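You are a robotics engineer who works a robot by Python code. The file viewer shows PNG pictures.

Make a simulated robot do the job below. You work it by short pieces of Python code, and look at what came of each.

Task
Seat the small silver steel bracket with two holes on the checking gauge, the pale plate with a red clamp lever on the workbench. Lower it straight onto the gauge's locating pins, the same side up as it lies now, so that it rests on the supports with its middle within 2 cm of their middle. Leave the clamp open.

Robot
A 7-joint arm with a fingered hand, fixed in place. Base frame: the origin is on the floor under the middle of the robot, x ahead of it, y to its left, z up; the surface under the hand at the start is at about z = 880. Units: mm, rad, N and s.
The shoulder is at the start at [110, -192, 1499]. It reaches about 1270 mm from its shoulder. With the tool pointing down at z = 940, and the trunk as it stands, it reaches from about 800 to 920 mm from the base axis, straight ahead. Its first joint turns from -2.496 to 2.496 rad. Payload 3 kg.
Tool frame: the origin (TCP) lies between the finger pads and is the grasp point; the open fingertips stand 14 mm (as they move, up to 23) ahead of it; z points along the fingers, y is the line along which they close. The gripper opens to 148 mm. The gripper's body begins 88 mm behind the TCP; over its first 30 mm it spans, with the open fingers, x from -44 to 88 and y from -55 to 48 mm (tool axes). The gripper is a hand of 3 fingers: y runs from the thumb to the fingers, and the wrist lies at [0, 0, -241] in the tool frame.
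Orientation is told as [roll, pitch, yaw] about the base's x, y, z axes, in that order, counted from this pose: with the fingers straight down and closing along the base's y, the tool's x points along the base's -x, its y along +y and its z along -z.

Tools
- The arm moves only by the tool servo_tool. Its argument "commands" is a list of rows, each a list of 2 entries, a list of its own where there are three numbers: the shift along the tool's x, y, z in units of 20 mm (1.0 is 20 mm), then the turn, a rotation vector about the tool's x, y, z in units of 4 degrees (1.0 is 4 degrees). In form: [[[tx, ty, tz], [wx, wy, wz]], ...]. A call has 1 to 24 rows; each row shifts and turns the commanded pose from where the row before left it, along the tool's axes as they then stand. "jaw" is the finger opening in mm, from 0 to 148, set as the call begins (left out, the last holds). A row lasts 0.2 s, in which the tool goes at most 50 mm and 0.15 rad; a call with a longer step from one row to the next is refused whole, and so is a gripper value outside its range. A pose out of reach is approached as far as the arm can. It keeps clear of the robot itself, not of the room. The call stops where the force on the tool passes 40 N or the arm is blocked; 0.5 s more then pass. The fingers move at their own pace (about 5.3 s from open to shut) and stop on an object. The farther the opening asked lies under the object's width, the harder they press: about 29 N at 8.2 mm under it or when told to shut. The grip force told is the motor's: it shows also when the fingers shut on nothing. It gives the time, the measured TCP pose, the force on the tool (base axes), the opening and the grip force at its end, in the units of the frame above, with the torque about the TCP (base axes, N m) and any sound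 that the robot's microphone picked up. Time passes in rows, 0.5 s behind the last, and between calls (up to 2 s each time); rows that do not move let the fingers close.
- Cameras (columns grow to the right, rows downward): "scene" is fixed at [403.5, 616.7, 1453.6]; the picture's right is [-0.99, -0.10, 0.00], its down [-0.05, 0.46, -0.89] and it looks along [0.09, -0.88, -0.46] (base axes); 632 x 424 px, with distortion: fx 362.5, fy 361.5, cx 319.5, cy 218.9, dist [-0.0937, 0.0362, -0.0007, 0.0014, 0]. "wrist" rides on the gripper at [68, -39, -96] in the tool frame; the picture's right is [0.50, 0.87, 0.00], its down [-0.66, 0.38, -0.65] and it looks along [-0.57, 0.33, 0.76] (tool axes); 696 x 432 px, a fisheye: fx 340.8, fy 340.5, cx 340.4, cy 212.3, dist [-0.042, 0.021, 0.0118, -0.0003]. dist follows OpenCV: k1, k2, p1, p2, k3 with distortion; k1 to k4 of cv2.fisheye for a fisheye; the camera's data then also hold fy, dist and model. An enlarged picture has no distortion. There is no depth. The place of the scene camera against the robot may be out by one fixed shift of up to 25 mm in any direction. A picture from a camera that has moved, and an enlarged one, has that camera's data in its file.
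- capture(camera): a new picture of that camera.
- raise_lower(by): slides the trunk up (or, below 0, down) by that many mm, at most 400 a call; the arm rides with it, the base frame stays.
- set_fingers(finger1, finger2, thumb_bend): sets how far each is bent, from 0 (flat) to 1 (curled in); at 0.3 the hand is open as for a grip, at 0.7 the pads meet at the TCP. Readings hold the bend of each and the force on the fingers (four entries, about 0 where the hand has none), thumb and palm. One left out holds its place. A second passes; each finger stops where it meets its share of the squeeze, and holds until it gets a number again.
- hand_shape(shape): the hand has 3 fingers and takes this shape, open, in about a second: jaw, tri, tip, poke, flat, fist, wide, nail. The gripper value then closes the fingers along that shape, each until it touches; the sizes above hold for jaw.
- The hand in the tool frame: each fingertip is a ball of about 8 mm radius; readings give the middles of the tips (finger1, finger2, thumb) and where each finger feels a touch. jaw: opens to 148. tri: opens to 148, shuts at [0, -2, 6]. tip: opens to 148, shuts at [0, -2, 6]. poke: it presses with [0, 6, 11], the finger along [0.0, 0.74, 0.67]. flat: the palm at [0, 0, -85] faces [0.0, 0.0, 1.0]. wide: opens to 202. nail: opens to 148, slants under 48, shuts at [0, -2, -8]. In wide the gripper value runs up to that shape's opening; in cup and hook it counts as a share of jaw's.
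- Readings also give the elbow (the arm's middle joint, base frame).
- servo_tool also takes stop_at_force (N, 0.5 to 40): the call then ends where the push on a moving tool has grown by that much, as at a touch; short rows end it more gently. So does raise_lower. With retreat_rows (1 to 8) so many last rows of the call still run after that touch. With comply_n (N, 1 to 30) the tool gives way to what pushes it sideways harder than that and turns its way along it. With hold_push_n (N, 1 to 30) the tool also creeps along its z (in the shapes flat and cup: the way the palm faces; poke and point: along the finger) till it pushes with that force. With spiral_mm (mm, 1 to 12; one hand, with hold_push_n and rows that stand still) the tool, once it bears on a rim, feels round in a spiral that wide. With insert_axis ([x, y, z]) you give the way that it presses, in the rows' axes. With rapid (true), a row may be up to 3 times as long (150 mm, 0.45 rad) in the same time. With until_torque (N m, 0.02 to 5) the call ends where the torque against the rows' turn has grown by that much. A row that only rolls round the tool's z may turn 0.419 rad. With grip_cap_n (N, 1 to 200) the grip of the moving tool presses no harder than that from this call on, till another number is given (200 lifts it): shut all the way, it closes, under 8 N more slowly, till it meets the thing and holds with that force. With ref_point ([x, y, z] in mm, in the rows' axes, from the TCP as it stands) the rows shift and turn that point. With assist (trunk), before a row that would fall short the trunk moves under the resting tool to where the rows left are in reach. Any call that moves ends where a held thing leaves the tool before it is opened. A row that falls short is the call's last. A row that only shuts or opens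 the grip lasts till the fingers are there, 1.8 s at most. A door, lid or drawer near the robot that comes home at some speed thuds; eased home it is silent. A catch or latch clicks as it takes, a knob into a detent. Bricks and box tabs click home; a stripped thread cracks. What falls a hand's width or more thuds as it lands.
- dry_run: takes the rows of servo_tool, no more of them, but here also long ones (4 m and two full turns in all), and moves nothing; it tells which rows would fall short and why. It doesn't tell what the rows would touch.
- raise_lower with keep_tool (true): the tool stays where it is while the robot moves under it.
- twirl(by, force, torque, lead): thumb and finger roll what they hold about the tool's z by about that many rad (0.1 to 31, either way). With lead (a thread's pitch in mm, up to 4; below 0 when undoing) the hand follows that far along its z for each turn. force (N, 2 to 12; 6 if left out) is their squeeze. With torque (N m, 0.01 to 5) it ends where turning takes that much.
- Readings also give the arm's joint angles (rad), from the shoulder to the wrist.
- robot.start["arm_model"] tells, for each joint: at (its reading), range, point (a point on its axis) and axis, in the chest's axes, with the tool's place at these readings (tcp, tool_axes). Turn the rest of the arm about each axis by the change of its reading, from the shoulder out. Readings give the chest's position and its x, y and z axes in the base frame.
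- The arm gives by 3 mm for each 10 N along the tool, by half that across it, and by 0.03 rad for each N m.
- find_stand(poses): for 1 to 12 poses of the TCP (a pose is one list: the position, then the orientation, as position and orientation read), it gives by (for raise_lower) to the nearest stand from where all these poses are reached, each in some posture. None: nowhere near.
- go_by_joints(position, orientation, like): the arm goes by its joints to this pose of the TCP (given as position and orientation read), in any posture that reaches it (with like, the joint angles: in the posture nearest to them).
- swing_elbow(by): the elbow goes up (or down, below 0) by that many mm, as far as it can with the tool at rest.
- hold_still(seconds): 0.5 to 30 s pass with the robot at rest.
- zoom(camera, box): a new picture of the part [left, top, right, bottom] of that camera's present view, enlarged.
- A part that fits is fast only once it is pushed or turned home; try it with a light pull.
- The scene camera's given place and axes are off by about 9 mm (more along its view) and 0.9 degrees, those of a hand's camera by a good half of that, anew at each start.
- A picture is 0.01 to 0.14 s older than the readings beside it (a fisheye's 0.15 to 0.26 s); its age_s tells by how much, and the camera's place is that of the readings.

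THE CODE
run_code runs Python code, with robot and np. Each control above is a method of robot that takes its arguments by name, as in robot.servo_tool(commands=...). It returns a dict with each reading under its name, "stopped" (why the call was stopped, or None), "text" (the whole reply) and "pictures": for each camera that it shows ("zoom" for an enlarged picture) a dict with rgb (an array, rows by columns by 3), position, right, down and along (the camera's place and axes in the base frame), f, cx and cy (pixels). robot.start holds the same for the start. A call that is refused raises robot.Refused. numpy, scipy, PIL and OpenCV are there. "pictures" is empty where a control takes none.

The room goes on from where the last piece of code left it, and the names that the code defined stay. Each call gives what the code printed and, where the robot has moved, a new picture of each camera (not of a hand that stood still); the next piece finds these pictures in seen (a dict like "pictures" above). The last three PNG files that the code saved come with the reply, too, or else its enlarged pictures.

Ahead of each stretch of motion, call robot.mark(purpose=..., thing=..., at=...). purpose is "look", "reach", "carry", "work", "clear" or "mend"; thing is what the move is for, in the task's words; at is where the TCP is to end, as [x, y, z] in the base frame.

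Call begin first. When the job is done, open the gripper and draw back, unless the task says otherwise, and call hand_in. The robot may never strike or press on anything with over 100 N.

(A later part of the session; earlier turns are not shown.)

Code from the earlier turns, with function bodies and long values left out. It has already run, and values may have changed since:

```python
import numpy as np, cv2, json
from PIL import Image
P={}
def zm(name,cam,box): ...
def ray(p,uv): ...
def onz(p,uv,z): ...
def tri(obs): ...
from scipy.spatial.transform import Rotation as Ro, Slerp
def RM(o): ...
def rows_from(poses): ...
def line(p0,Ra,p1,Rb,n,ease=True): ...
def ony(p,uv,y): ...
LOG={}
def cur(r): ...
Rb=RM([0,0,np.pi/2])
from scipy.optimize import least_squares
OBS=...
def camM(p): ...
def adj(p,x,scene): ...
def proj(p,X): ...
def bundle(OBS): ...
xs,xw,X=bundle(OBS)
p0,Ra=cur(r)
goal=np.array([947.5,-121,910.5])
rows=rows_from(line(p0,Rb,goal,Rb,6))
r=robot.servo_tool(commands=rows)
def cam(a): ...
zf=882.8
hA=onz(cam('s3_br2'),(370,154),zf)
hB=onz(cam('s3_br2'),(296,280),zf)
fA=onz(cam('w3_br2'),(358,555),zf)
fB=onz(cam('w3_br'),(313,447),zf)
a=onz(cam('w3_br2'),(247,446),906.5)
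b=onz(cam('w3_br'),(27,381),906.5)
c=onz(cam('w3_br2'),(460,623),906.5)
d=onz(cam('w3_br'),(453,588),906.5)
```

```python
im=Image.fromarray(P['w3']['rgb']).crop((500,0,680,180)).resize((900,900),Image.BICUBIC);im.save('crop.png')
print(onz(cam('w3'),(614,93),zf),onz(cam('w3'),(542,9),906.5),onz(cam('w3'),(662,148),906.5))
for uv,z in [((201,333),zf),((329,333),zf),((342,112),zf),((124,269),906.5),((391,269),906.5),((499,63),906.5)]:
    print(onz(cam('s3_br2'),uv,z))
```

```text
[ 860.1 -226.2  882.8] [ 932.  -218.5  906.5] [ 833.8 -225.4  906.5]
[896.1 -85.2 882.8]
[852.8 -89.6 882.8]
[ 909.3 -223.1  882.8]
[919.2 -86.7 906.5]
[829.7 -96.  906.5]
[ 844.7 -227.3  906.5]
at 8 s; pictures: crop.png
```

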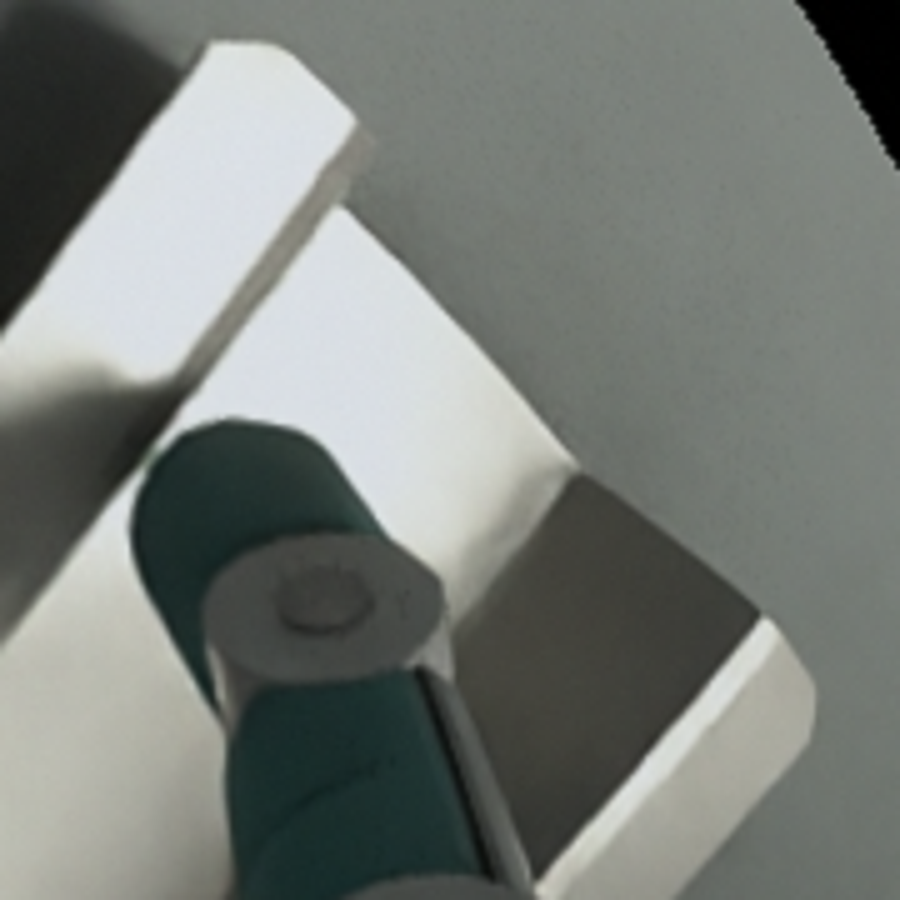

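```python
T={'floorB_near':[('s3_br2',(329,333)),('w3_br',(313,447))],
'flB_far_out':[('s3_br2',(124,269)),('w3_br',(27,381))],
'flB_near_out':[('s3_br2',(391,269)),('w3_br',(453,588))],
'flA_near_out':[('s3_br2',(499,63)),('w3_br2',(460,623))],
'flA_near_bend':[('s3_br2',(465,59)),('w3_br2',(443,587))],
'flB_near_bend':[('s3_br2',(344,278)),('w3_br',(378,566))],
}
for k,v in T.items(): print(k,tri([(cam(a),b) for a,b in v]))
print('plate near-bottom corner', onz(cam('w3_br'),(316,664),882), onz(cam('w2_pl'),(656,401),882))
print('screw', onz(cam('w3'),(427,372),908.7),X['screw_near'])
print({k:v for k,v in P['w3_br'].items() if k!='rgb'})
c=robot.capture(camera='wrist');print({k:v for k,v in c['pictures']['wrist'].items() if k!='rgb'})
```

```text
floorB_near (array([853.1, -88.1, 883.2]), [np.float64(1.0761954932482554), np.float64(1.0761954932482902)])
flB_far_out (array([924.2, -93. , 901.4]), [np.float64(0.4787492219266396), np.float64(0.47874922192676694)])
flB_near_out (array([828.7, -90.9, 908.8]), [np.float64(1.8550260587449188), np.float64(1.855026058744794)])
flA_near_out (array([ 841.7, -222.8,  910.7]), [np.float64(1.1693675047599263), np.float64(1.169367504760135)])
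flA_near_bend (array([ 856.7, -225.8,  909.2]), [np.float64(0.6662312231680145), np.float64(0.666231223168042)])
flB_near_bend (array([843.8, -87.4, 906.8]), [np.float64(1.6232979162750811), np.float64(1.623297916275077)])
plate near-bottom corner [791. -19. 882.] [783.2 -11.9 882. ]
screw [809.6 -11.3 908.7] [796.1   1.8 908.7]
{'position': array([ 985.9, -189.3, 1005.7]), 'right': array([-0.9, -0.5,  0. ]), 'down': array([-0.4,  0.7,  0.7]), 'along': array([-0.3,  0.6, -0.8]), 'f': 970.6, 'cx': -13.1, 'cy': 256.6, 'age_s': 0.214}
{'position': array([ 985.9, -189.3, 1005.7]), 'right': array([-0.9, -0.5,  0. ]), 'down': array([-0.4,  0.7,  0.7]), 'along': array([-0.3,  0.6, -0.8]), 'f': 340.8, 'cx': 340.4, 'cy': 212.3, 'fy': 340.5, 'dist': array([-0.,  0.,  0., -0.]), 'model': 'fisheye', 'age_s': 0.214}
at 8 s; pictures: none, as the robot has not moved
```

```python
zm('s3_pins','scene',[95,295,160,365])
print(np.abs(P['s3_pins']['rgb'].astype(float)-P['s_pins']['rgb']).mean())
zm('w3_pl','wrist',[355,315,465,400])
zm('w3_pl2','wrist',[150,300,330,432])
```

```text
s3_pins (421, 632, 3) 2022.0 1428.7 -435.9
1.5933594415546668
w3_pl (696, 696, 3) 1766.2 -78.3 -511.5
w3_pl2 (696, 696, 3) 941.8 725.3 -195.4
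at 8 s; pictures: s3_pins.png, w3_pl.png, w3_pl2.png
```

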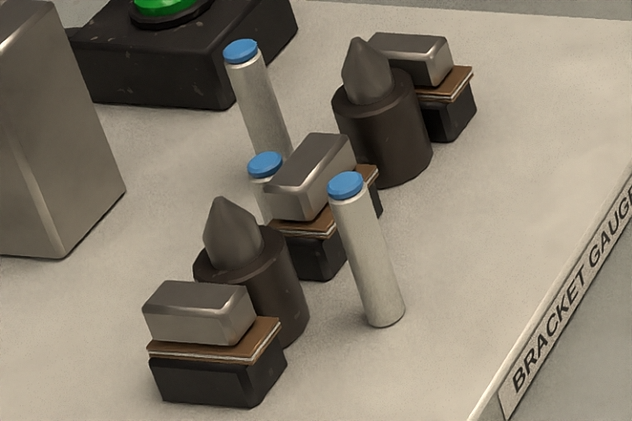

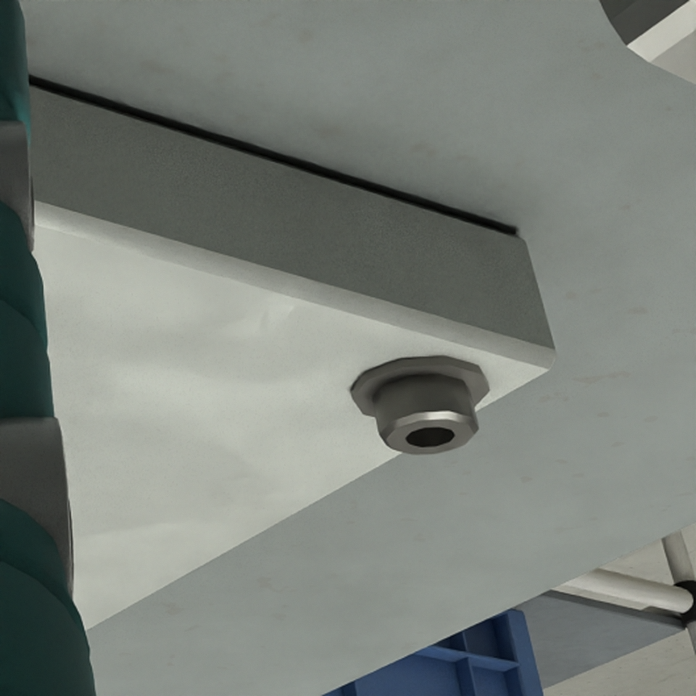

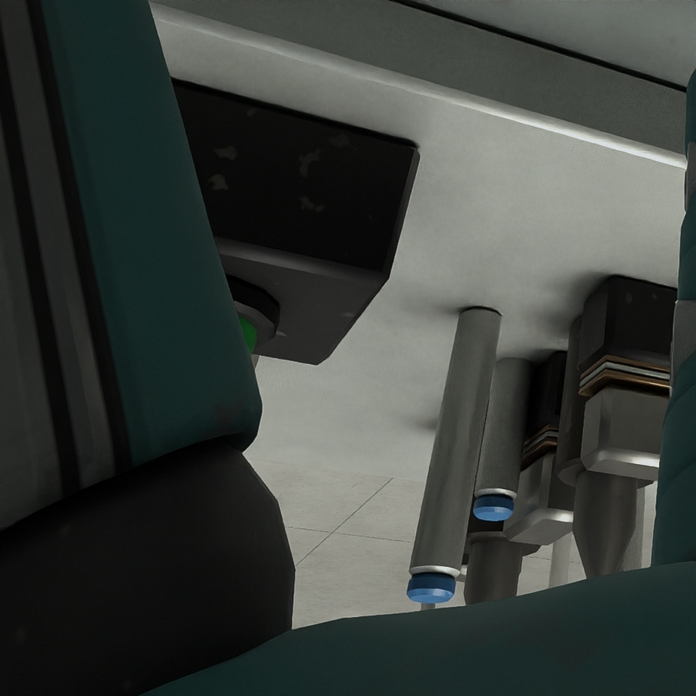

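```python
for n,a,uv in [('screw_near','w3_pl',(430,437)),('blue1','w3_pl2',(430,596)),('blue2','w3_pl2',(493,513))]:
    print(n,proj(cam(a),X[n]),uv, np.degrees((proj(cam(a),X[n])-uv)/P[a]['f']))
O2={k:list(v) for k,v in OBS.items()}
O2['screw_near'].append(('w3_pl',(430,437)));O2['blue1'].append(('w3_pl2',(430,596)));O2['blue2'].append(('w3_pl2',(493,513)))
O2['plate_near_top']=[('w3_pl',(555,352)),('w2_pl',(663,431))]
O2['plate_near_bot']=[('w3_pl',(524,240)),('w2_pl',(657,403))]
for k,v in T.items(): O2['n_'+k]=v
O2['n_holeB']=[('s3_br2',(296,280)),('w3_br',(330,304))]
xs2,xw2,X2=bundle(O2)
np.set_printoptions(precision=4)
for a in ['w_br','w1_br','w2_br','w3_br','w3']:
    M=camM(P[a]);print(a,P[a]['position'],P[a]['along'],P[a]['right'])
np.set_printoptions(precision=1)
```

```text
screw_near [437.8 472.1] (430, 437) [0.3 1.1]
blue1 [428.7 614.6] (430, 596) [-0.1  1.1]
blue2 [492.3 529.1] (493, 513) [-0.  1.]
cost 45.987845264610584 scene [ 24.4  -4.6 -18.8  23.4   3.1   2.3] wrist [-0.5 -0.4 -1.3 -1.5 -1.9 -9.1] [1.4 2.6 3.  3.2 4.7 6.2]
[[-0.1  0.1 -0.1 -0.2  0.1 -0.7]
 [ 0.1 -0.1  0.   0.1  0.2  0.2]
 [-0.1 -0.3  0.1  3.8 -0.1 -0.7]
 [ 0.1  0.2 -0.  -4.9 -0.3  0.7]]
holeA [ 966.2 -161.3  883.9] [1.4 1.2 4. ] [0.2 0.9 0.4 0.3]
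holeB [965.4 -82.2 884. ] [1.5 1.3 4. ] [0.6 0.2 0.8 0.8]
green [979.1  34.  940.8] [1.9 1.9 4. ] [0.2 0.4 0.9 0.5]
blue1 [906.5  88.6 962.2] [2.1 2.2 4. ] [0.7 2.9 0.6 0.5]
blue2 [884.7 118.1 938.6] [2.2 2.4 4.1] [0.2 0.3 0.3]
blue3 [830.6 147.6 962.1] [2.5 2.7 4.1] [0.9 0.6]
pin1 [869.   78.  960.7] [2.  2.2 4. ] [1.1 0.5]
pin2 [868.4 157.7 961.2] [2.5 2.8 4.1] [0.9 0.5]
floorB_far [985.7 -51.8 884.1] [1.7 1.5 4. ] [1.5 1.1 1.1 1.2]
floorA_far [ 987.6 -190.9  884.5] [1.6 1.4 4. ] [1.  2.2 1.2]
flA_near_out [ 921.7 -187.5  906.2] [1.2 1.  3.9] [0.1 0.2 0. ]
flA_near_in [ 925.3 -191.   906.1] [1.2 1.  3.9] [0.4 0.4 0.1]
flB_near_out [920.4 -55.7 906.7] [1.4 1.2 4. ] [0.7 0.7 0.2]
flB_far_out [1009.2  -57.1  909.7] [1.7 1.8 4.1] [1.1 2.1 0.5]
flB_far_in [1005.6  -52.4  908.9] [1.7 1.8 4.1] [0.9 0.5 0.6]
screw_far [1023.9    3.   910.4] [2.  2.1 4.1] [0.4 0.5 0.1]
screw_near [797.2   0.5 907.4] [1.9 1.7 4.1] [0.9 3.2 0.4]
plate_far_bot [1037.   -11.7  885.6] [2.1 2.2 4.3] [2.6 0.8 0.5]
plate_near_top [782.6 -12.2 897.3] [2.9 2.4 4.3] [0.3 2.1]
plate_near_bot [780.3  -9.9 879.6] [3.1 2.5 4.5] [0.  0.1]
n_floorB_near [853.8 -87.4 885.1] [1.4 1.2 4. ] [3.9 1.1]
n_flB_far_out [924.2 -92.3 903.1] [1.3 1.2 3.9] [0.5 0.3]
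n_flB_near_out [830.6 -90.3 910.4] [1.8 1.3 4. ] [8.7 1.1]
n_flA_near_out [ 843.3 -222.7  913. ] [1.5 1.  3.9] [3.9 0.7]
n_flA_near_bend [ 858.1 -225.3  911. ] [1.5 1.1 3.9] [1.  0.4]
n_flB_near_bend [845.2 -86.8 908.5] [1.5 1.2 3.9] [7.1 1.1]
n_holeB [ 877.7 -117.9  884.1] [1.3 1.  4. ] [3.1 0.8]
w_br [ 789.5 -331.6 1307.4] [ 0.5647  0.3283 -0.7572] [-0.4999  0.8661  0.0028]
w1_br [ 790.7 -331.8 1178.9] [ 0.5648  0.329  -0.7569] [-0.5001  0.866   0.0033]
w2_br [ 987.7 -185.5 1080.1] [-0.3214  0.5645 -0.7604] [-0.8684 -0.4957 -0.0008]
w3_br [ 985.9 -189.3 1005.7] [-0.321   0.5654 -0.7598] [-0.8701 -0.4929  0.0007]
w3 [ 985.9 -189.3 1005.7] [-0.321   0.5654 -0.7598] [-0.8701 -0.4929  0.0007]
at 8 s; pictures: none, as the robot has not moved
```

```python
yaw=np.radians(95.7);Rc=RM([0,0,yaw])
bc=np.array([881.5,-156.8,0]);g=bc+Rc[:,1]*17.7;print(g)
p0=np.array([947.5,-121,910.])
way=[(p0,Rb),(p0+[0,0,12],Rb),(p0+[-2,-1,30],Rb)]
seg=line(p0+[-2,-1,30],Rb,[g[0],g[1],955],Rc,6)
zs=[940,952,958,960,960,958,955]
way+=[(np.array([p[0],p[1],z]),R) for (p,R),z in zip(seg,zs)][1:]
rows=rows_from(way)
print(robot.dry_run(commands=rows_from(way+[([g[0],g[1],910],Rc),([g[0],g[1],1010],Rc),([852,117,1010],Rb),([852,117,960],Rb)]))['text'])
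```

```text
[ 863.9 -158.6    0. ]
every row is in reach
fingertips at the last pose, as now bent (base frame): [[810.0, 47.0, 954.0], [811.0, 190.0, 953.0], [934.0, 118.0, 953.0]]
at 8 s; pictures: scene, wrist
```

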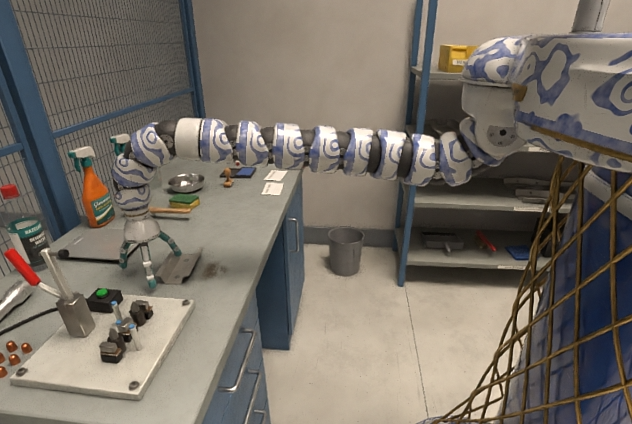

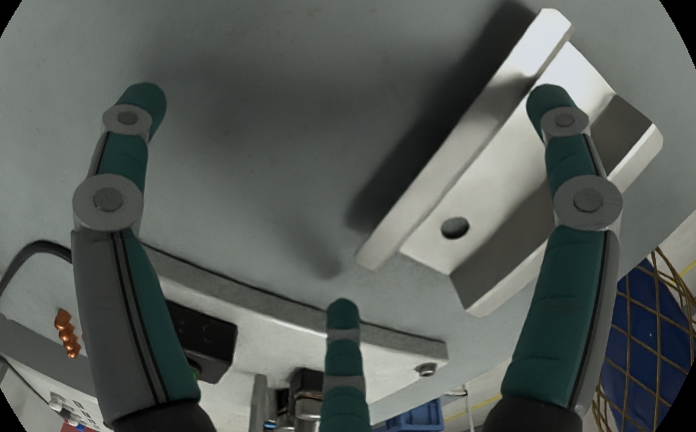

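```python
robot.mark(purpose='mend',thing='small silver steel bracket',at=[float(g[0]),float(g[1]),955])
r=robot.servo_tool(commands=rows);print(r['text']);LOG['v4']=r
```

```text
clock: 10.5
position: [863.3, -158.5, 954.5]
orientation: [-0.001, -0.003, 1.671]
force: [-0.3, 0.2, -0.1]
torque: [0.04, 0.0, -0.01]
gripper_width: 147.2
grasp_force: 0.0
shape: jaw
bend: [0.3, 0.3, 0.3]
finger forces: [0.0, 0.0, 0.0, 0.0, 0.0, 0.1]
fingertips: [[71.2, 41.0, 6.1], [-71.2, 41.0, 5.8], [0.2, -81.6, 6.4]]
joint angles: [0.826, 0.572, -0.576, 0.058, 0.14, -0.618, -2.882]
elbow: [614.5, -248.0, 1249.3]
joints allow a turn about the tool's z of: [5.934, 0.0]
trunk travel left (down, up): [-487.0, 403.0]
chest position: [3.0, -2.9, 1281.6]
chest axes: [[1.0, -0.0001, -0.0022], [0.0001, 1.0, 0.0016], [0.0022, -0.0016, 1.0]]
at 11 s; pictures: scene, wrist
```

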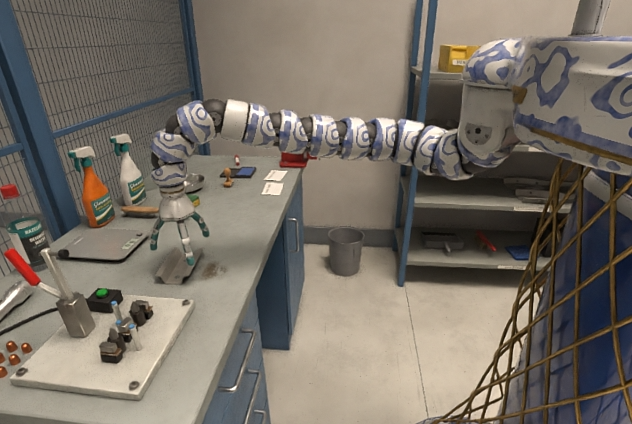

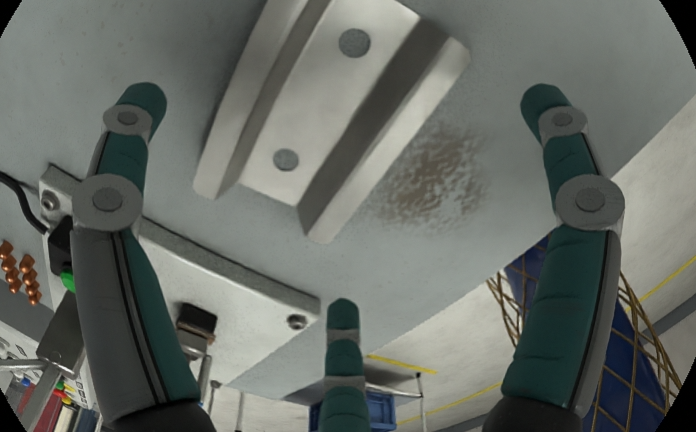

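```python
P['w4']=seen['wrist']
zm('w4_br','wrist',[185,0,480,250])
zm('s4_br','scene',[145,240,215,295])
zm('w4_pl','wrist',[150,260,340,432])
print(P['w4_br']['position'])
```

```text
w4_br (696, 696, 3) 628.1 369.8 563.0
s4_br (421, 632, 3) 2680.3 1368.9 -158.3
w4_pl (696, 696, 3) 905.2 697.1 -118.6
[ 908.9 -222.9 1051.8]
at 11 s; pictures: w4_br.png, s4_br.png, w4_pl.png
```

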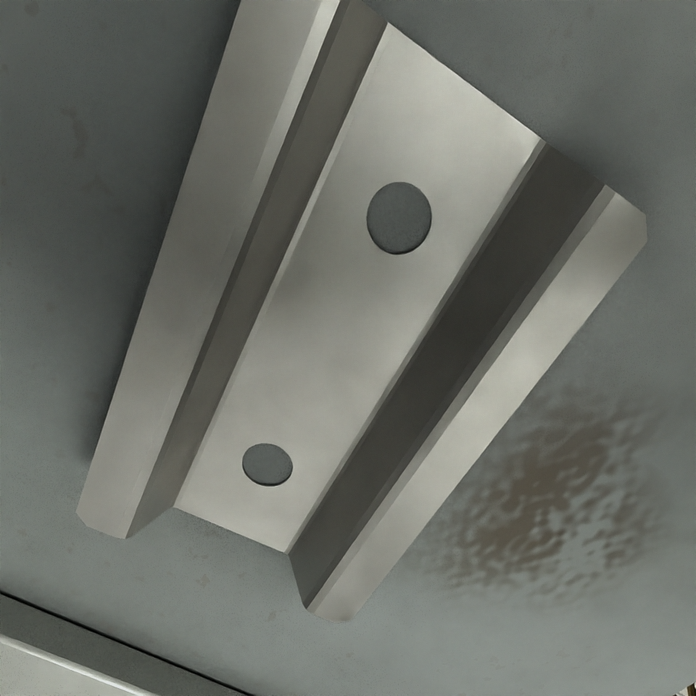

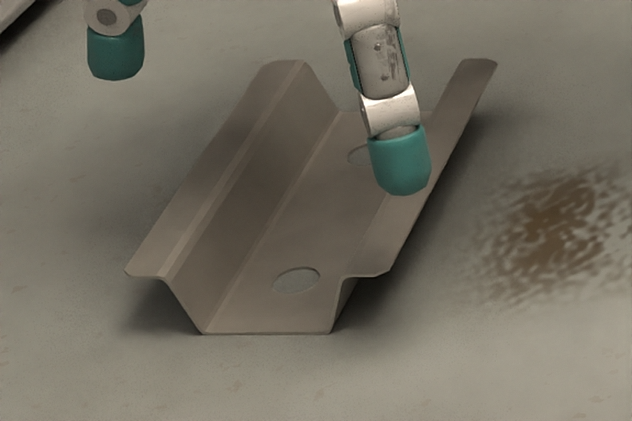

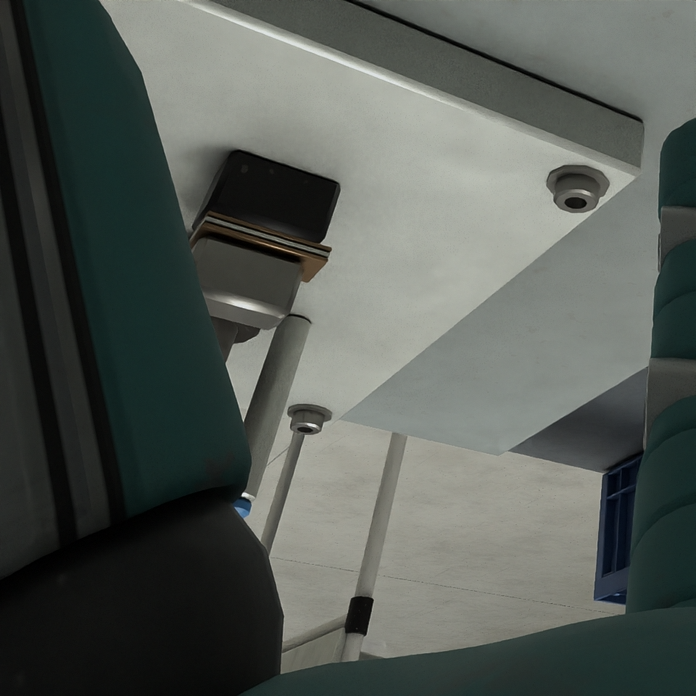

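```python
# bracket model: u across (+ = far side), v along (+ = end B), w up from floor top
BM={'holeA':(0,-40,0),'holeB':(0,40,0),'floorA_far':(21.5,-70,0),'floorA_near':(-21.5,-70,0),'floorB_far':(21.5,70,0),'floorB_near':(-21.5,70,0),
'flA_near_out':(-45,-66,24),'flA_near_in':(-41,-70,24),'flB_near_out':(-45,66,24),'flB_near_in':(-41,70,24),'flB_far_out':(45,66,24),'flB_far_in':(41,70,24),'flA_far_out':(45,-66,24),'flA_far_in':(41,-70,24)}
def fitb(obs,x0,flat=False):
    def res(x):
        R=Ro.from_euler('xyz',x[3:]).as_matrix();e=[]
        for a,n,uv in obs: e+=list(proj(cam(a),x[:3]+R@np.array(BM[n],float))-uv)
        if flat: e+=[x[3]*3000,x[4]*3000]
        return np.array(e)
    s=least_squares(res,np.array(x0,float),loss='soft_l1');print('pos',s.x[:3],'rpy deg',np.degrees(s.x[3:]),'res',np.round(s.fun,1));return s.x
o2=[('w2_br',n,uv) for n,v in OBS.items() if n in BM for a,uv in v if a=='w2_br']+[('w2_br','floorA_near',(548,112)),('w2_br','floorB_near',(282,556))]
fitb(o2,[965,-121,882,0,0,0])
o4=[('w4_br','holeA',(399,218)),('w4_br','holeB',(267.5,465)),('w4_br','floorA_far',(387,23)),('w4_br','floorA_near',(543,140)),('w4_br','floorB_far',(174,507)),('w4_br','floorB_near',(288,553)),('w4_br','flA_near_out',(646,241)),('w4_br','flA_near_in',(645,214)),('w4_br','flB_near_out',(352,620)),('w4_br','flB_far_out',(76,513)),('w4_br','flB_far_in',(86,526))]
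x4=fitb(o4,[881,-157,882,0,0,.1])
o3=[('w3_br','holeB',(330,304))]+[(a,n,uv) for n,v in T.items() if n in BM for a,uv in v if a[0]=='w']+[('w3_br2','floorA_near',(358,555)),('w3_br2','flA_far_out',(247,446)),('w3_br2','flA_far_in',(274,439)),('w3_br2','flA_near_in',(466,605))]
fitb(o3,[881,-157,882,0,0,.1])
os_=[(a,n,uv) for n,v in T.items() if n in BM for a,uv in v if a[0]=='s']+[('s3_br2','holeA',(370,154)),('s3_br2','holeB',(296,280)),('s3_br2','floorB_far',(201,333)),('s4_br','floorA_far',(339,112))]
fitb(os_,[881,-157,882,0,0,.1])
print(proj(cam('w4_pl'),X['screw_near']),(576,203))
```

```text
pos [ 964.8 -120.7  881.4] rpy deg [ 0.1 -0.4  0.4] res [-0.9  0.1 -0.1  0.3 -2.7 -0.6 -0.5  1.1 -0.1 -1.4  1.  -1.6 -1.  -0.6
  0.6  0.4  4.3  0.3  2.2  1.5]
pos [ 878.7 -157.6  881.2] rpy deg [ 1.2 -0.7  6.1] res [ 0.4  0.8 -0.4  0.2 -0.5 -1.8  3.9  3.5 -3.6 -0.5  0.8  2.  -1.4  0.3
 -0.1 -0.9  0.4 -1.1 -0.1 -1.1  0.7  1.1]
pos [ 876.7 -156.6  879.4] rpy deg [0.7 7.7 1.7] res [-1.5  0.6  1.6  1.6 -0.4 -0.4  0.5 -2.1 -3.1  0.5  1.1 -0.4  0.4  0.3
 -0.3 -1.2  0.1  0.5]
pos [ 883.5 -159.5  880.7] rpy deg [ 0.  -0.2  6.3] res [-0.   0.1 -0.4 -0.3 -0.5 -0.6  0.3  0.6 -0.4  0.1  0.2  0.6  1.4  0.3
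 -0.1 -0.9]
[566.4 196.8] (576, 203)
at 11 s; pictures: none, as the robot has not moved
```

```python
Z=[[[0,0,0],[0,0,0]]]
pc=np.array([g[0],g[1],955.]);Rd=RM([0,0,np.radians(96.0)])
goal=np.array([864.3,-159.0,910])
rows=rows_from(line(pc,Rc,goal,Rd,5))+Z
robot.mark(purpose='reach',thing='small silver steel bracket',at=goal.tolist())
r=robot.servo_tool(commands=rows,stop_at_force=6);print(r['text']);LOG['v5']=r
zm('s5_br','scene',[140,230,225,300])
zm('w5_br','wrist',[140,0,540,290])
```

```text
clock: 13.3
position: [864.1, -158.5, 909.3]
orientation: [0.001, -0.003, 1.672]
force: [-0.5, 0.1, 0.3]
torque: [0.0, -0.01, 0.01]
gripper_width: 147.2
grasp_force: 0.1
shape: jaw
bend: [0.3, 0.3, 0.3]
finger forces: [0.1, 0.0, 0.1, 0.0, 0.1, 0.0]
fingertips: [[71.2, 41.0, 6.1], [-71.2, 41.0, 5.8], [0.2, -81.6, 6.4]]
joint angles: [0.824, 0.565, -0.579, 0.028, 0.119, -0.578, -2.892]
elbow: [618.0, -250.2, 1228.2]
joints allow a turn about the tool's z of: [5.934, 0.0]
trunk travel left (down, up): [-483.0, 407.0]
chest position: [3.0, -2.9, 1281.6]
chest axes: [[1.0, 0.0, -0.0022], [0.0, 1.0, 0.0016], [0.0022, -0.0016, 1.0]]
s5_br (421, 632, 3) 2106.6 1129.5 -65.4
w5_br (696, 696, 3) 429.1 348.8 475.1
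at 13 s; pictures: scene, wrist, s5_br.png, w5_br.png
```

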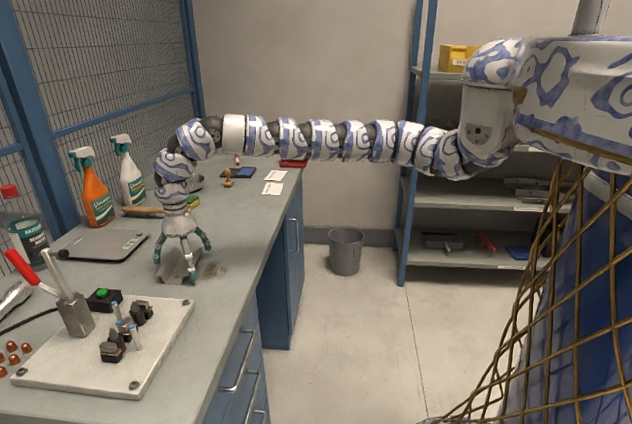

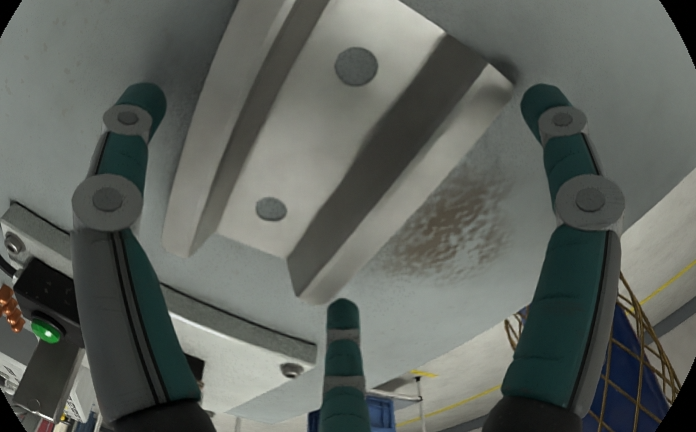

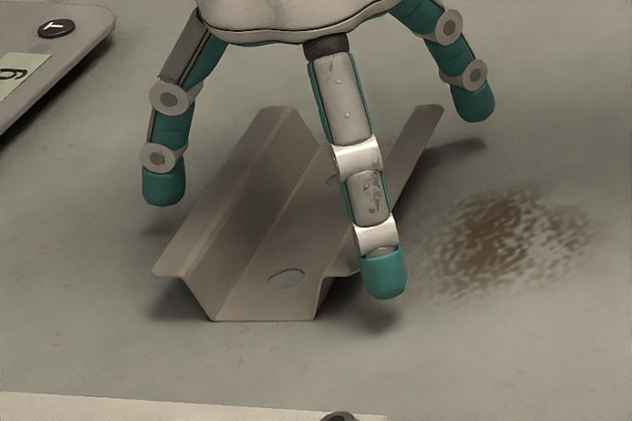

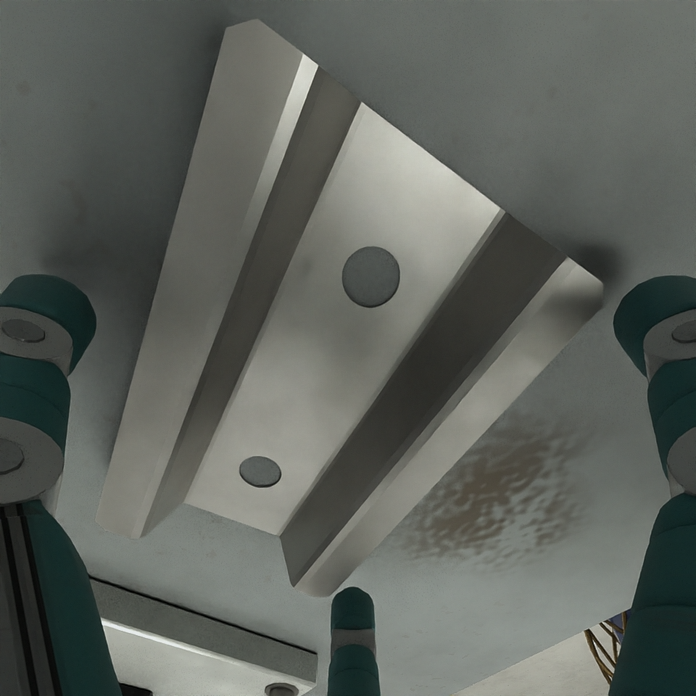

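```python
for k in BM:
    if k.startswith('floor'): BM[k]=(np.sign(BM[k][0])*20.8,BM[k][1],0)
o5=[('w5_br','holeA',(371,277)),('w5_br','holeB',(260,471)),('w5_br','floorA_far',(362,102)),('w5_br','floorA_near',(505,211)),('w5_br','floorB_far',(184,501)),('w5_br','floorB_near',(279,537)),('w5_br','flA_near_out',(602,308)),('w5_br','flA_near_in',(603,284)),('w5_br','flB_near_out',(328,596)),('w5_br','flB_far_out',(95,517)),('w5_br','flB_far_in',(104,528)),('w5_br','flA_far_out',(225,28)),('w5_br','flA_far_in',(256,18))]
x5=fitb(o5,[881,-157,882,0,0,.1])
def tool_from_cam(p):
    M=camM(p);U,_,V=np.linalg.svd(M);M=U@V
    Rt=M@Mtc.T;return np.array(p['position'])-Rt@ptc,Rt
pt,Rt=cur(r);M=camM(P['w5_br']);U,_,V=np.linalg.svd(M);Mtc=Rt.T@(U@V);ptc=Rt.T@(P['w5_br']['position']-pt);print(ptc,np.round(Mtc,3).tolist())
print('in tool',Rt.T@(x5[:3]-pt))
print('screw',proj(cam('w5_br'),X['screw_near']))
for t in r['fingertips']:
    w=pt+Rt@np.array(t);print(w,proj(cam('w5_br'),w),proj(cam('s5_br'),w))
```

```text
pos [ 882.1 -156.9  880.9] rpy deg [0.3 0.8 6.1] res [ 0.   0.8  0.   0.9  0.1 -0.4  0.4  0.4 -0.3  0.2 -0.5 -0.6 -1.4  0.3
  0.2 -0.8  1.5  0.1 -0.6 -0.4  0.7 -0.2 -0.5  1.6  0.5 -1.7]
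[ 67.8 -40.  -95.3] [[0.498, -0.656, -0.567], [0.867, 0.377, 0.326], [-0.0, -0.654, 0.757]]
in tool [  0.3 -18.1  28.3]
screw [281.3 703.8]
[ 830.5 -233.5  903. ] [654.5 319.6] [479.8 109.6]
[816.1 -91.8 903.8] [352.4 607.9] [388.5 283.5]
[ 945.3 -150.4  902.8] [ 61.4 318.8] [169.6 191.3]
at 13 s; pictures: none, as the robot has not moved
```

```python
robot.mark(purpose='reach',thing='small silver steel bracket',at=goal.tolist())
r=robot.servo_tool(commands=Z*2,jaw=110,grip_cap_n=18);print(r['text']);LOG['v6']=r
zm('s6_br','scene',[140,230,225,300])
zm('w6_br','wrist',[140,0,540,290])
```

```text
clock: 15.4
position: [864.1, -158.3, 909.2]
orientation: [0.001, -0.003, 1.672]
force: [-0.3, 0.6, 0.4]
mean force: [-0.2, 0.0, 0.11]
torque: [-0.01, -0.03, -0.01]
gripper_width: 93.1
grasp_force: 2.4
shape: jaw
bend: [0.46, 0.46, 0.45]
finger forces: [0.1, 0.3, 0.0, 0.0, 0.2, 0.0]
fingertips: [[44.8, 25.9, 6.7], [-45.3, 26.2, 7.2], [0.0, -55.6, 7.0]]
joint angles: [0.826, 0.565, -0.579, 0.028, 0.119, -0.578, -2.892]
elbow: [614.6, -248.4, 1227.5]
joints allow a turn about the tool's z of: [5.934, 0.0]
trunk travel left (down, up): [-483.0, 407.0]
chest position: [3.0, -2.9, 1281.6]
chest axes: [[1.0, 0.0, -0.0022], [0.0, 1.0, 0.0016], [0.0022, -0.0016, 1.0]]
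s6_br (421, 632, 3) 2106.6 1129.5 -65.4
w6_br (696, 696, 3) 429.1 348.8 475.1
at 15 s; pictures: scene, wrist, s6_br.png, w6_br.png
```

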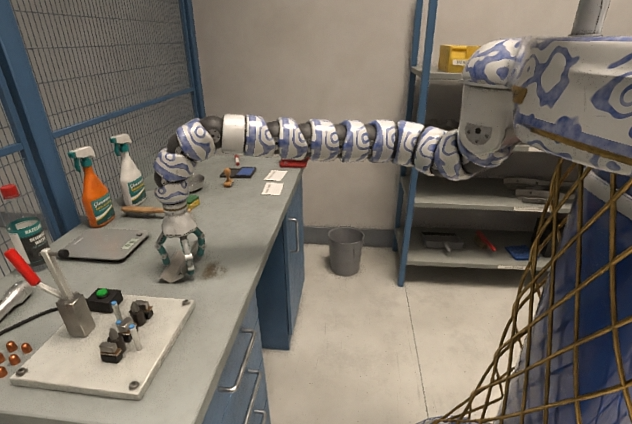

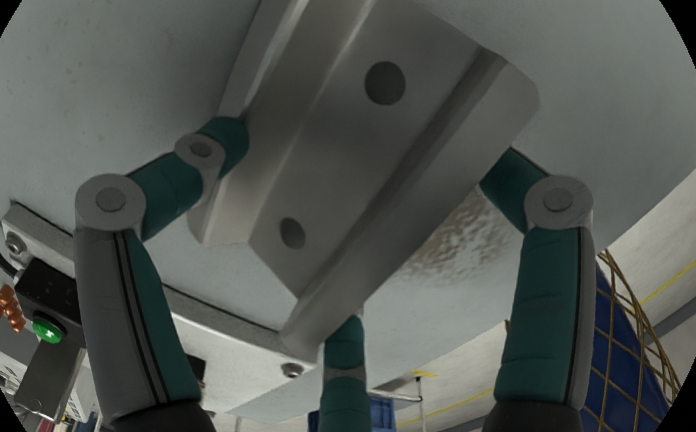

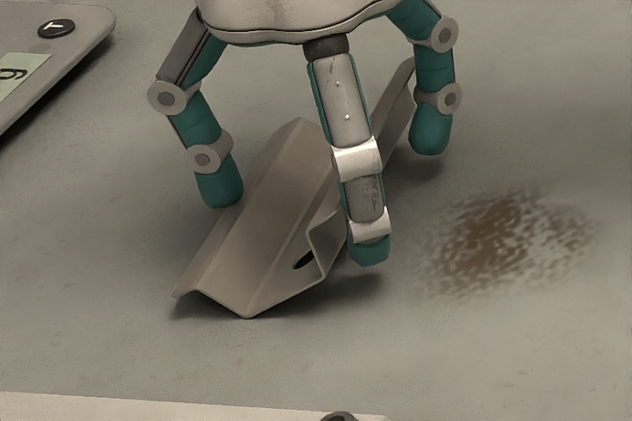

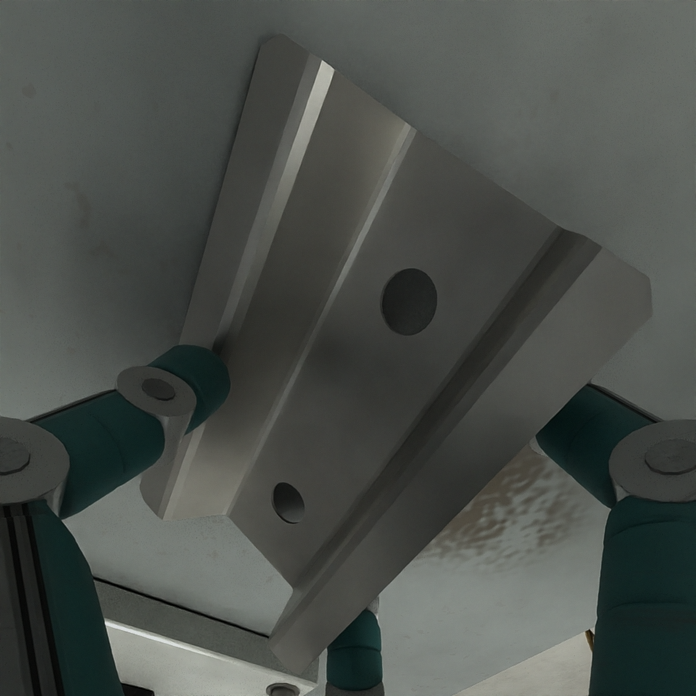

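```python
robot.mark(purpose='mend',thing='small silver steel bracket',at=goal.tolist())
r=robot.servo_tool(commands=Z*3,jaw=148);print(r['text']);LOG['v7']=r
zm('s7_br','scene',[140,230,225,300])
zm('w7_br','wrist',[140,0,540,290])
```

```text
clock: 16.8
position: [864.2, -158.3, 909.3]
orientation: [0.001, -0.003, 1.672]
force: [0.2, 0.3, -0.5]
mean force: [-0.3, -0.08, -0.05]
torque: [-0.03, 0.0, 0.0]
gripper_width: 147.6
grasp_force: 0.1
shape: jaw
bend: [0.3, 0.3, 0.3]
finger forces: [0.0, 0.0, 0.0, 0.0, 0.0, 0.0]
fingertips: [[71.1, 40.5, 5.8], [-70.8, 41.6, 6.1], [-0.1, -82.4, 5.9]]
joint angles: [0.824, 0.565, -0.579, 0.028, 0.119, -0.578, -2.892]
elbow: [613.6, -247.7, 1227.3]
joints allow a turn about the tool's z of: [5.934, 0.0]
trunk travel left (down, up): [-483.0, 407.0]
chest position: [3.0, -2.9, 1281.6]
chest axes: [[1.0, 0.0, -0.0022], [0.0, 1.0, 0.0016], [0.0022, -0.0016, 1.0]]
s7_br (421, 632, 3) 2106.6 1129.5 -65.4
w7_br (696, 696, 3) 429.1 348.8 475.1
at 17 s; pictures: scene, wrist, s7_br.png, w7_br.png
```

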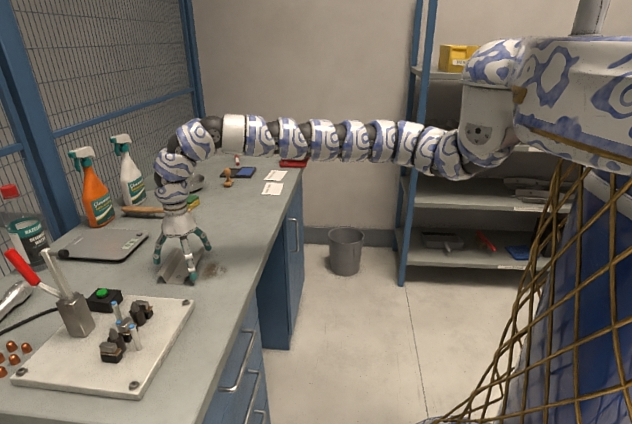

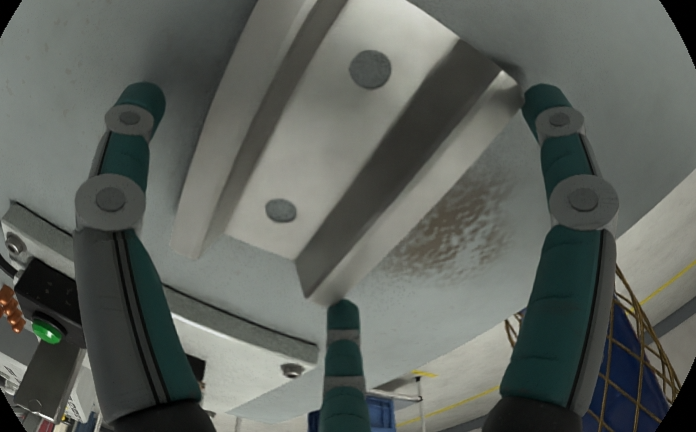

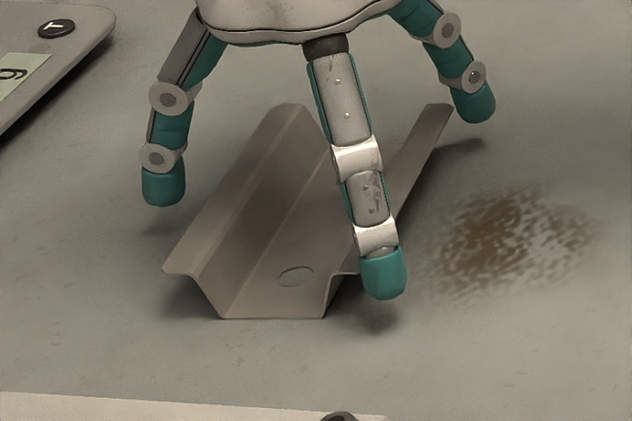

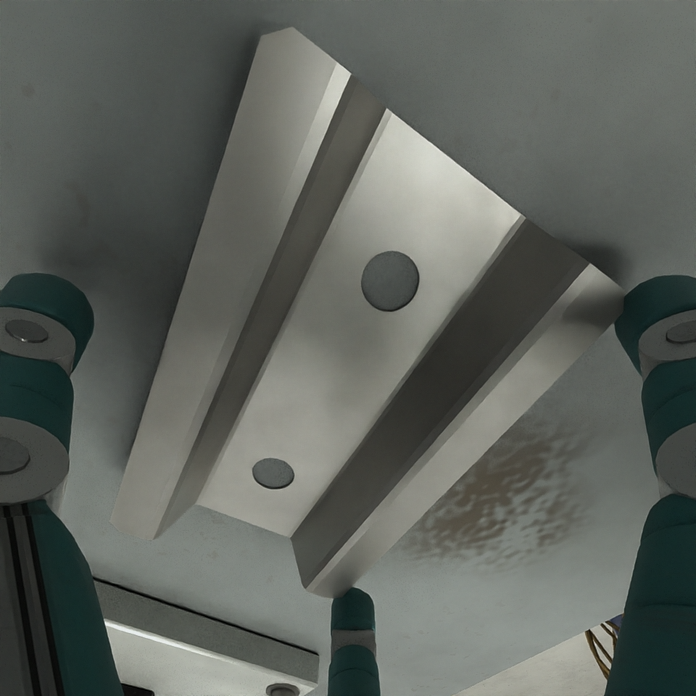

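```python
o7=[('w7_br',n,uv) for n,uv in [('holeA',(390,281)),('holeB',(273,473.5)),('floorA_far',(388,109)),('floorA_near',(526,217)),('floorB_far',(198,503)),('floorB_near',(291,539)),('flA_near_out',(622,314)),('flA_near_in',(624,290)),('flB_far_out',(110,520)),('flB_far_in',(118,531)),('flA_far_out',(261,36)),('flA_far_in',(293,27))]]
x7=fitb(o7,[881,-157,882,0,0,.1])
pt,Rt=cur(r);print('in tool',Rt.T@(x7[:3]-pt))
x7s=fitb([('s7_br',n,uv) for n,uv in [('holeB',(295,276)),('floorB_far',(222,318)),('floorB_near',(322,318)),('flB_far_out',(161,268)),('flA_near_out',(454,106))]],[881,-157,882,0,0,.1],flat=True)
```

```text
pos [ 877.4 -158.8  881.1] rpy deg [0.5 0.4 5.8] res [ 0.6  1.3  0.5  0.8 -0.5 -0.5 -0.3  0.4 -1.9  0.5 -1.1 -0.7 -0.4 -0.
  1.1 -0.6 -0.2 -0.4  1.7 -0.4 -0.1  2.4  0.3 -1.3]
in tool [  1.9 -13.1  28.2]
pos [ 879.4 -160.3  882. ] rpy deg [ 0.  -0.   6.5] res [ 0.8  0.7  2.1  0.2 -1.6 -0.4 -0.6 -0.3 -0.1 -0.2  0.  -0. ]
at 17 s; pictures: none, as the robot has not moved
```

```python
goal2=goal+Rd@np.array([1.8,4.5,10.0])
robot.mark(purpose='mend',thing='small silver steel bracket',at=goal2.tolist())
r=robot.servo_tool(commands=rows_from(line(goal,Rd,goal2,Rd,3)),stop_at_force=6);print(r['text'])
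if not r['stopped']:
    robot.mark(purpose='reach',thing='small silver steel bracket',at=goal2.tolist())
    r=robot.servo_tool(commands=Z*2,jaw=116,grip_cap_n=7.5);print(r['text']);LOG['v8']=r
zm('s8_br','scene',[140,230,225,300])
zm('w8_br','wrist',[140,0,540,290])
```

```text
clock: 17.9
position: [860.7, -160.0, 898.9]
orientation: [0.001, -0.003, 1.672]
force: [0.5, 0.0, -0.2]
torque: [0.02, -0.05, 0.0]
gripper_width: 147.4
grasp_force: 0.2
shape: jaw
bend: [0.3, 0.3, 0.3]
finger forces: [0.1, 0.0, 0.0, 0.0, 0.0, 0.0]
fingertips: [[71.1, 40.5, 5.8], [-70.8, 41.6, 6.1], [-0.1, -82.4, 5.9]]
joint angles: [0.843, 0.564, -0.592, 0.023, 0.115, -0.569, -2.89]
elbow: [614.2, -250.5, 1225.4]
joints allow a turn about the tool's z of: [5.934, 0.0]
trunk travel left (down, up): [-483.0, 407.0]
chest position: [3.0, -3.0, 1281.6]
chest axes: [[1.0, 0.0001, -0.0022], [-0.0001, 1.0, 0.0016], [0.0022, -0.0016, 1.0]]
clock: 19.5
position: [861.0, -158.2, 898.4]
orientation: [0.001, -0.003, 1.672]
force: [-0.1, -0.4, 0.3]
mean force: [-0.23, -0.17, -0.16]
torque: [-0.03, -0.01, 0.01]
gripper_width: 110.7
grasp_force: 1.6
shape: jaw
bend: [0.42, 0.42, 0.39]
finger forces: [2.0, 2.0, 0.0, 0.1, 4.0, 0.1]
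fingertips: [[51.7, 32.6, 7.3], [-49.5, 31.9, 6.7], [0.1, -67.5, 5.7]]
touch: [[55.3, 27.6, -6.5], [-54.0, 27.9, -6.4], [0.6, -62.5, -6.3]]
joint angles: [0.843, 0.564, -0.59, 0.023, 0.115, -0.569, -2.89]
elbow: [613.6, -250.6, 1220.4]
joints allow a turn about the tool's z of: [5.934, 0.0]
trunk travel left (down, up): [-483.0, 407.0]
chest position: [3.1, -3.0, 1281.6]
chest axes: [[1.0, 0.0, -0.0023], [0.0, 1.0, 0.0016], [0.0023, -0.0016, 1.0]]
s8_br (421, 632, 3) 2106.6 1129.5 -65.4
w8_br (696, 696, 3) 429.1 348.8 475.1
at 20 s; pictures: scene, wrist, s8_br.png, w8_br.png
```

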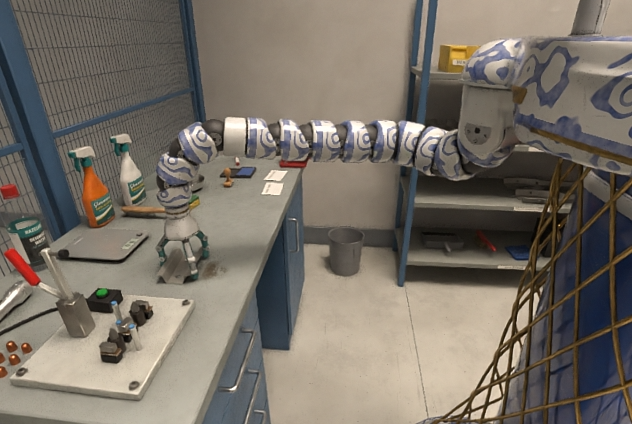

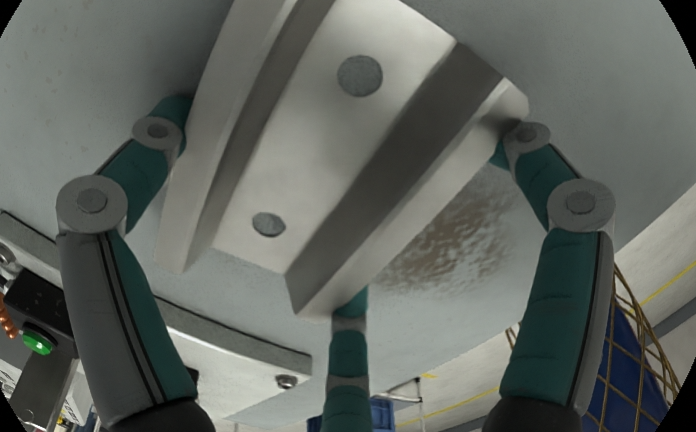

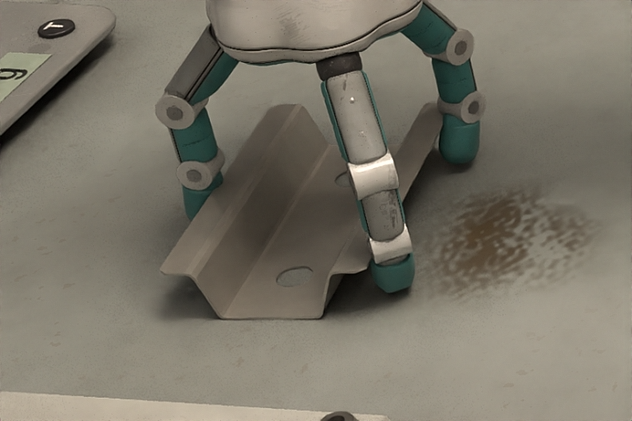

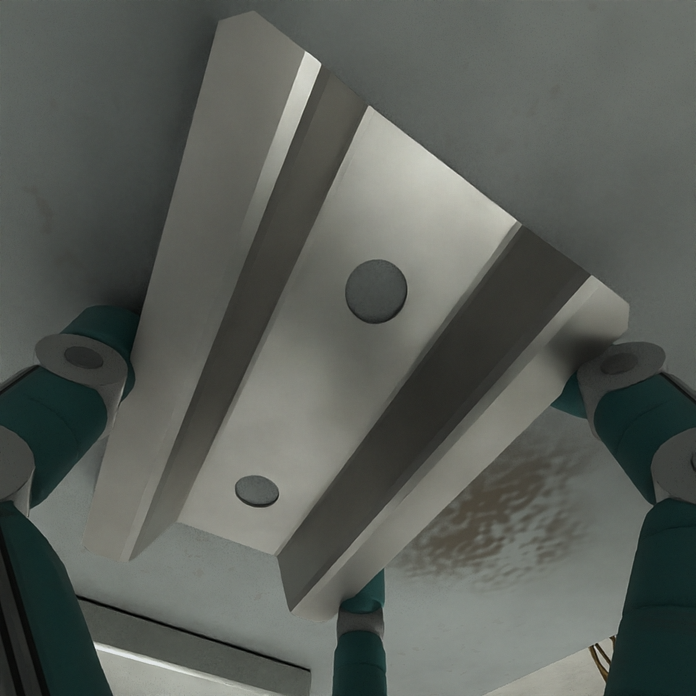

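```python
goal3=goal2+[0,0,28]
robot.mark(purpose='carry',thing='small silver steel bracket',at=[852,117,958])
r=robot.servo_tool(commands=rows_from(line(goal2,Rd,goal3,Rd,5))+Z);print(r['text']);LOG['v9']=r
zm('s9_br','scene',[135,215,225,295])
zm('w9_br','wrist',[140,0,540,290])
```

```text
clock: 20.9
position: [860.2, -160.1, 925.5]
orientation: [0.001, -0.003, 1.672]
force: [-0.2, -0.8, -0.4]
torque: [-0.02, -0.02, 0.04]
gripper_width: 114.7
grasp_force: 0.1
shape: jaw
bend: [0.39, 0.39, 0.39]
finger forces: [0.0, 0.0, 0.1, 0.1, 0.0, 0.0]
fingertips: [[56.0, 33.4, 6.1], [-56.6, 32.3, 6.1], [-0.6, -65.9, 5.6]]
joint angles: [0.848, 0.567, -0.592, 0.042, 0.126, -0.595, -2.885]
elbow: [611.6, -251.0, 1235.3]
joints allow a turn about the tool's z of: [5.934, 0.0]
trunk travel left (down, up): [-483.0, 407.0]
chest position: [3.0, -2.9, 1281.6]
chest axes: [[1.0, 0.0, -0.0022], [0.0, 1.0, 0.0016], [0.0022, -0.0016, 1.0]]
stopped in row 6: the held thing left the tool; the commanded pose is now the measured one
s9_br (421, 632, 3) 1851.6 1044.5 19.9
w9_br (696, 696, 3) 429.1 348.8 475.1
at 21 s; pictures: scene, wrist, s9_br.png, w9_br.png
```

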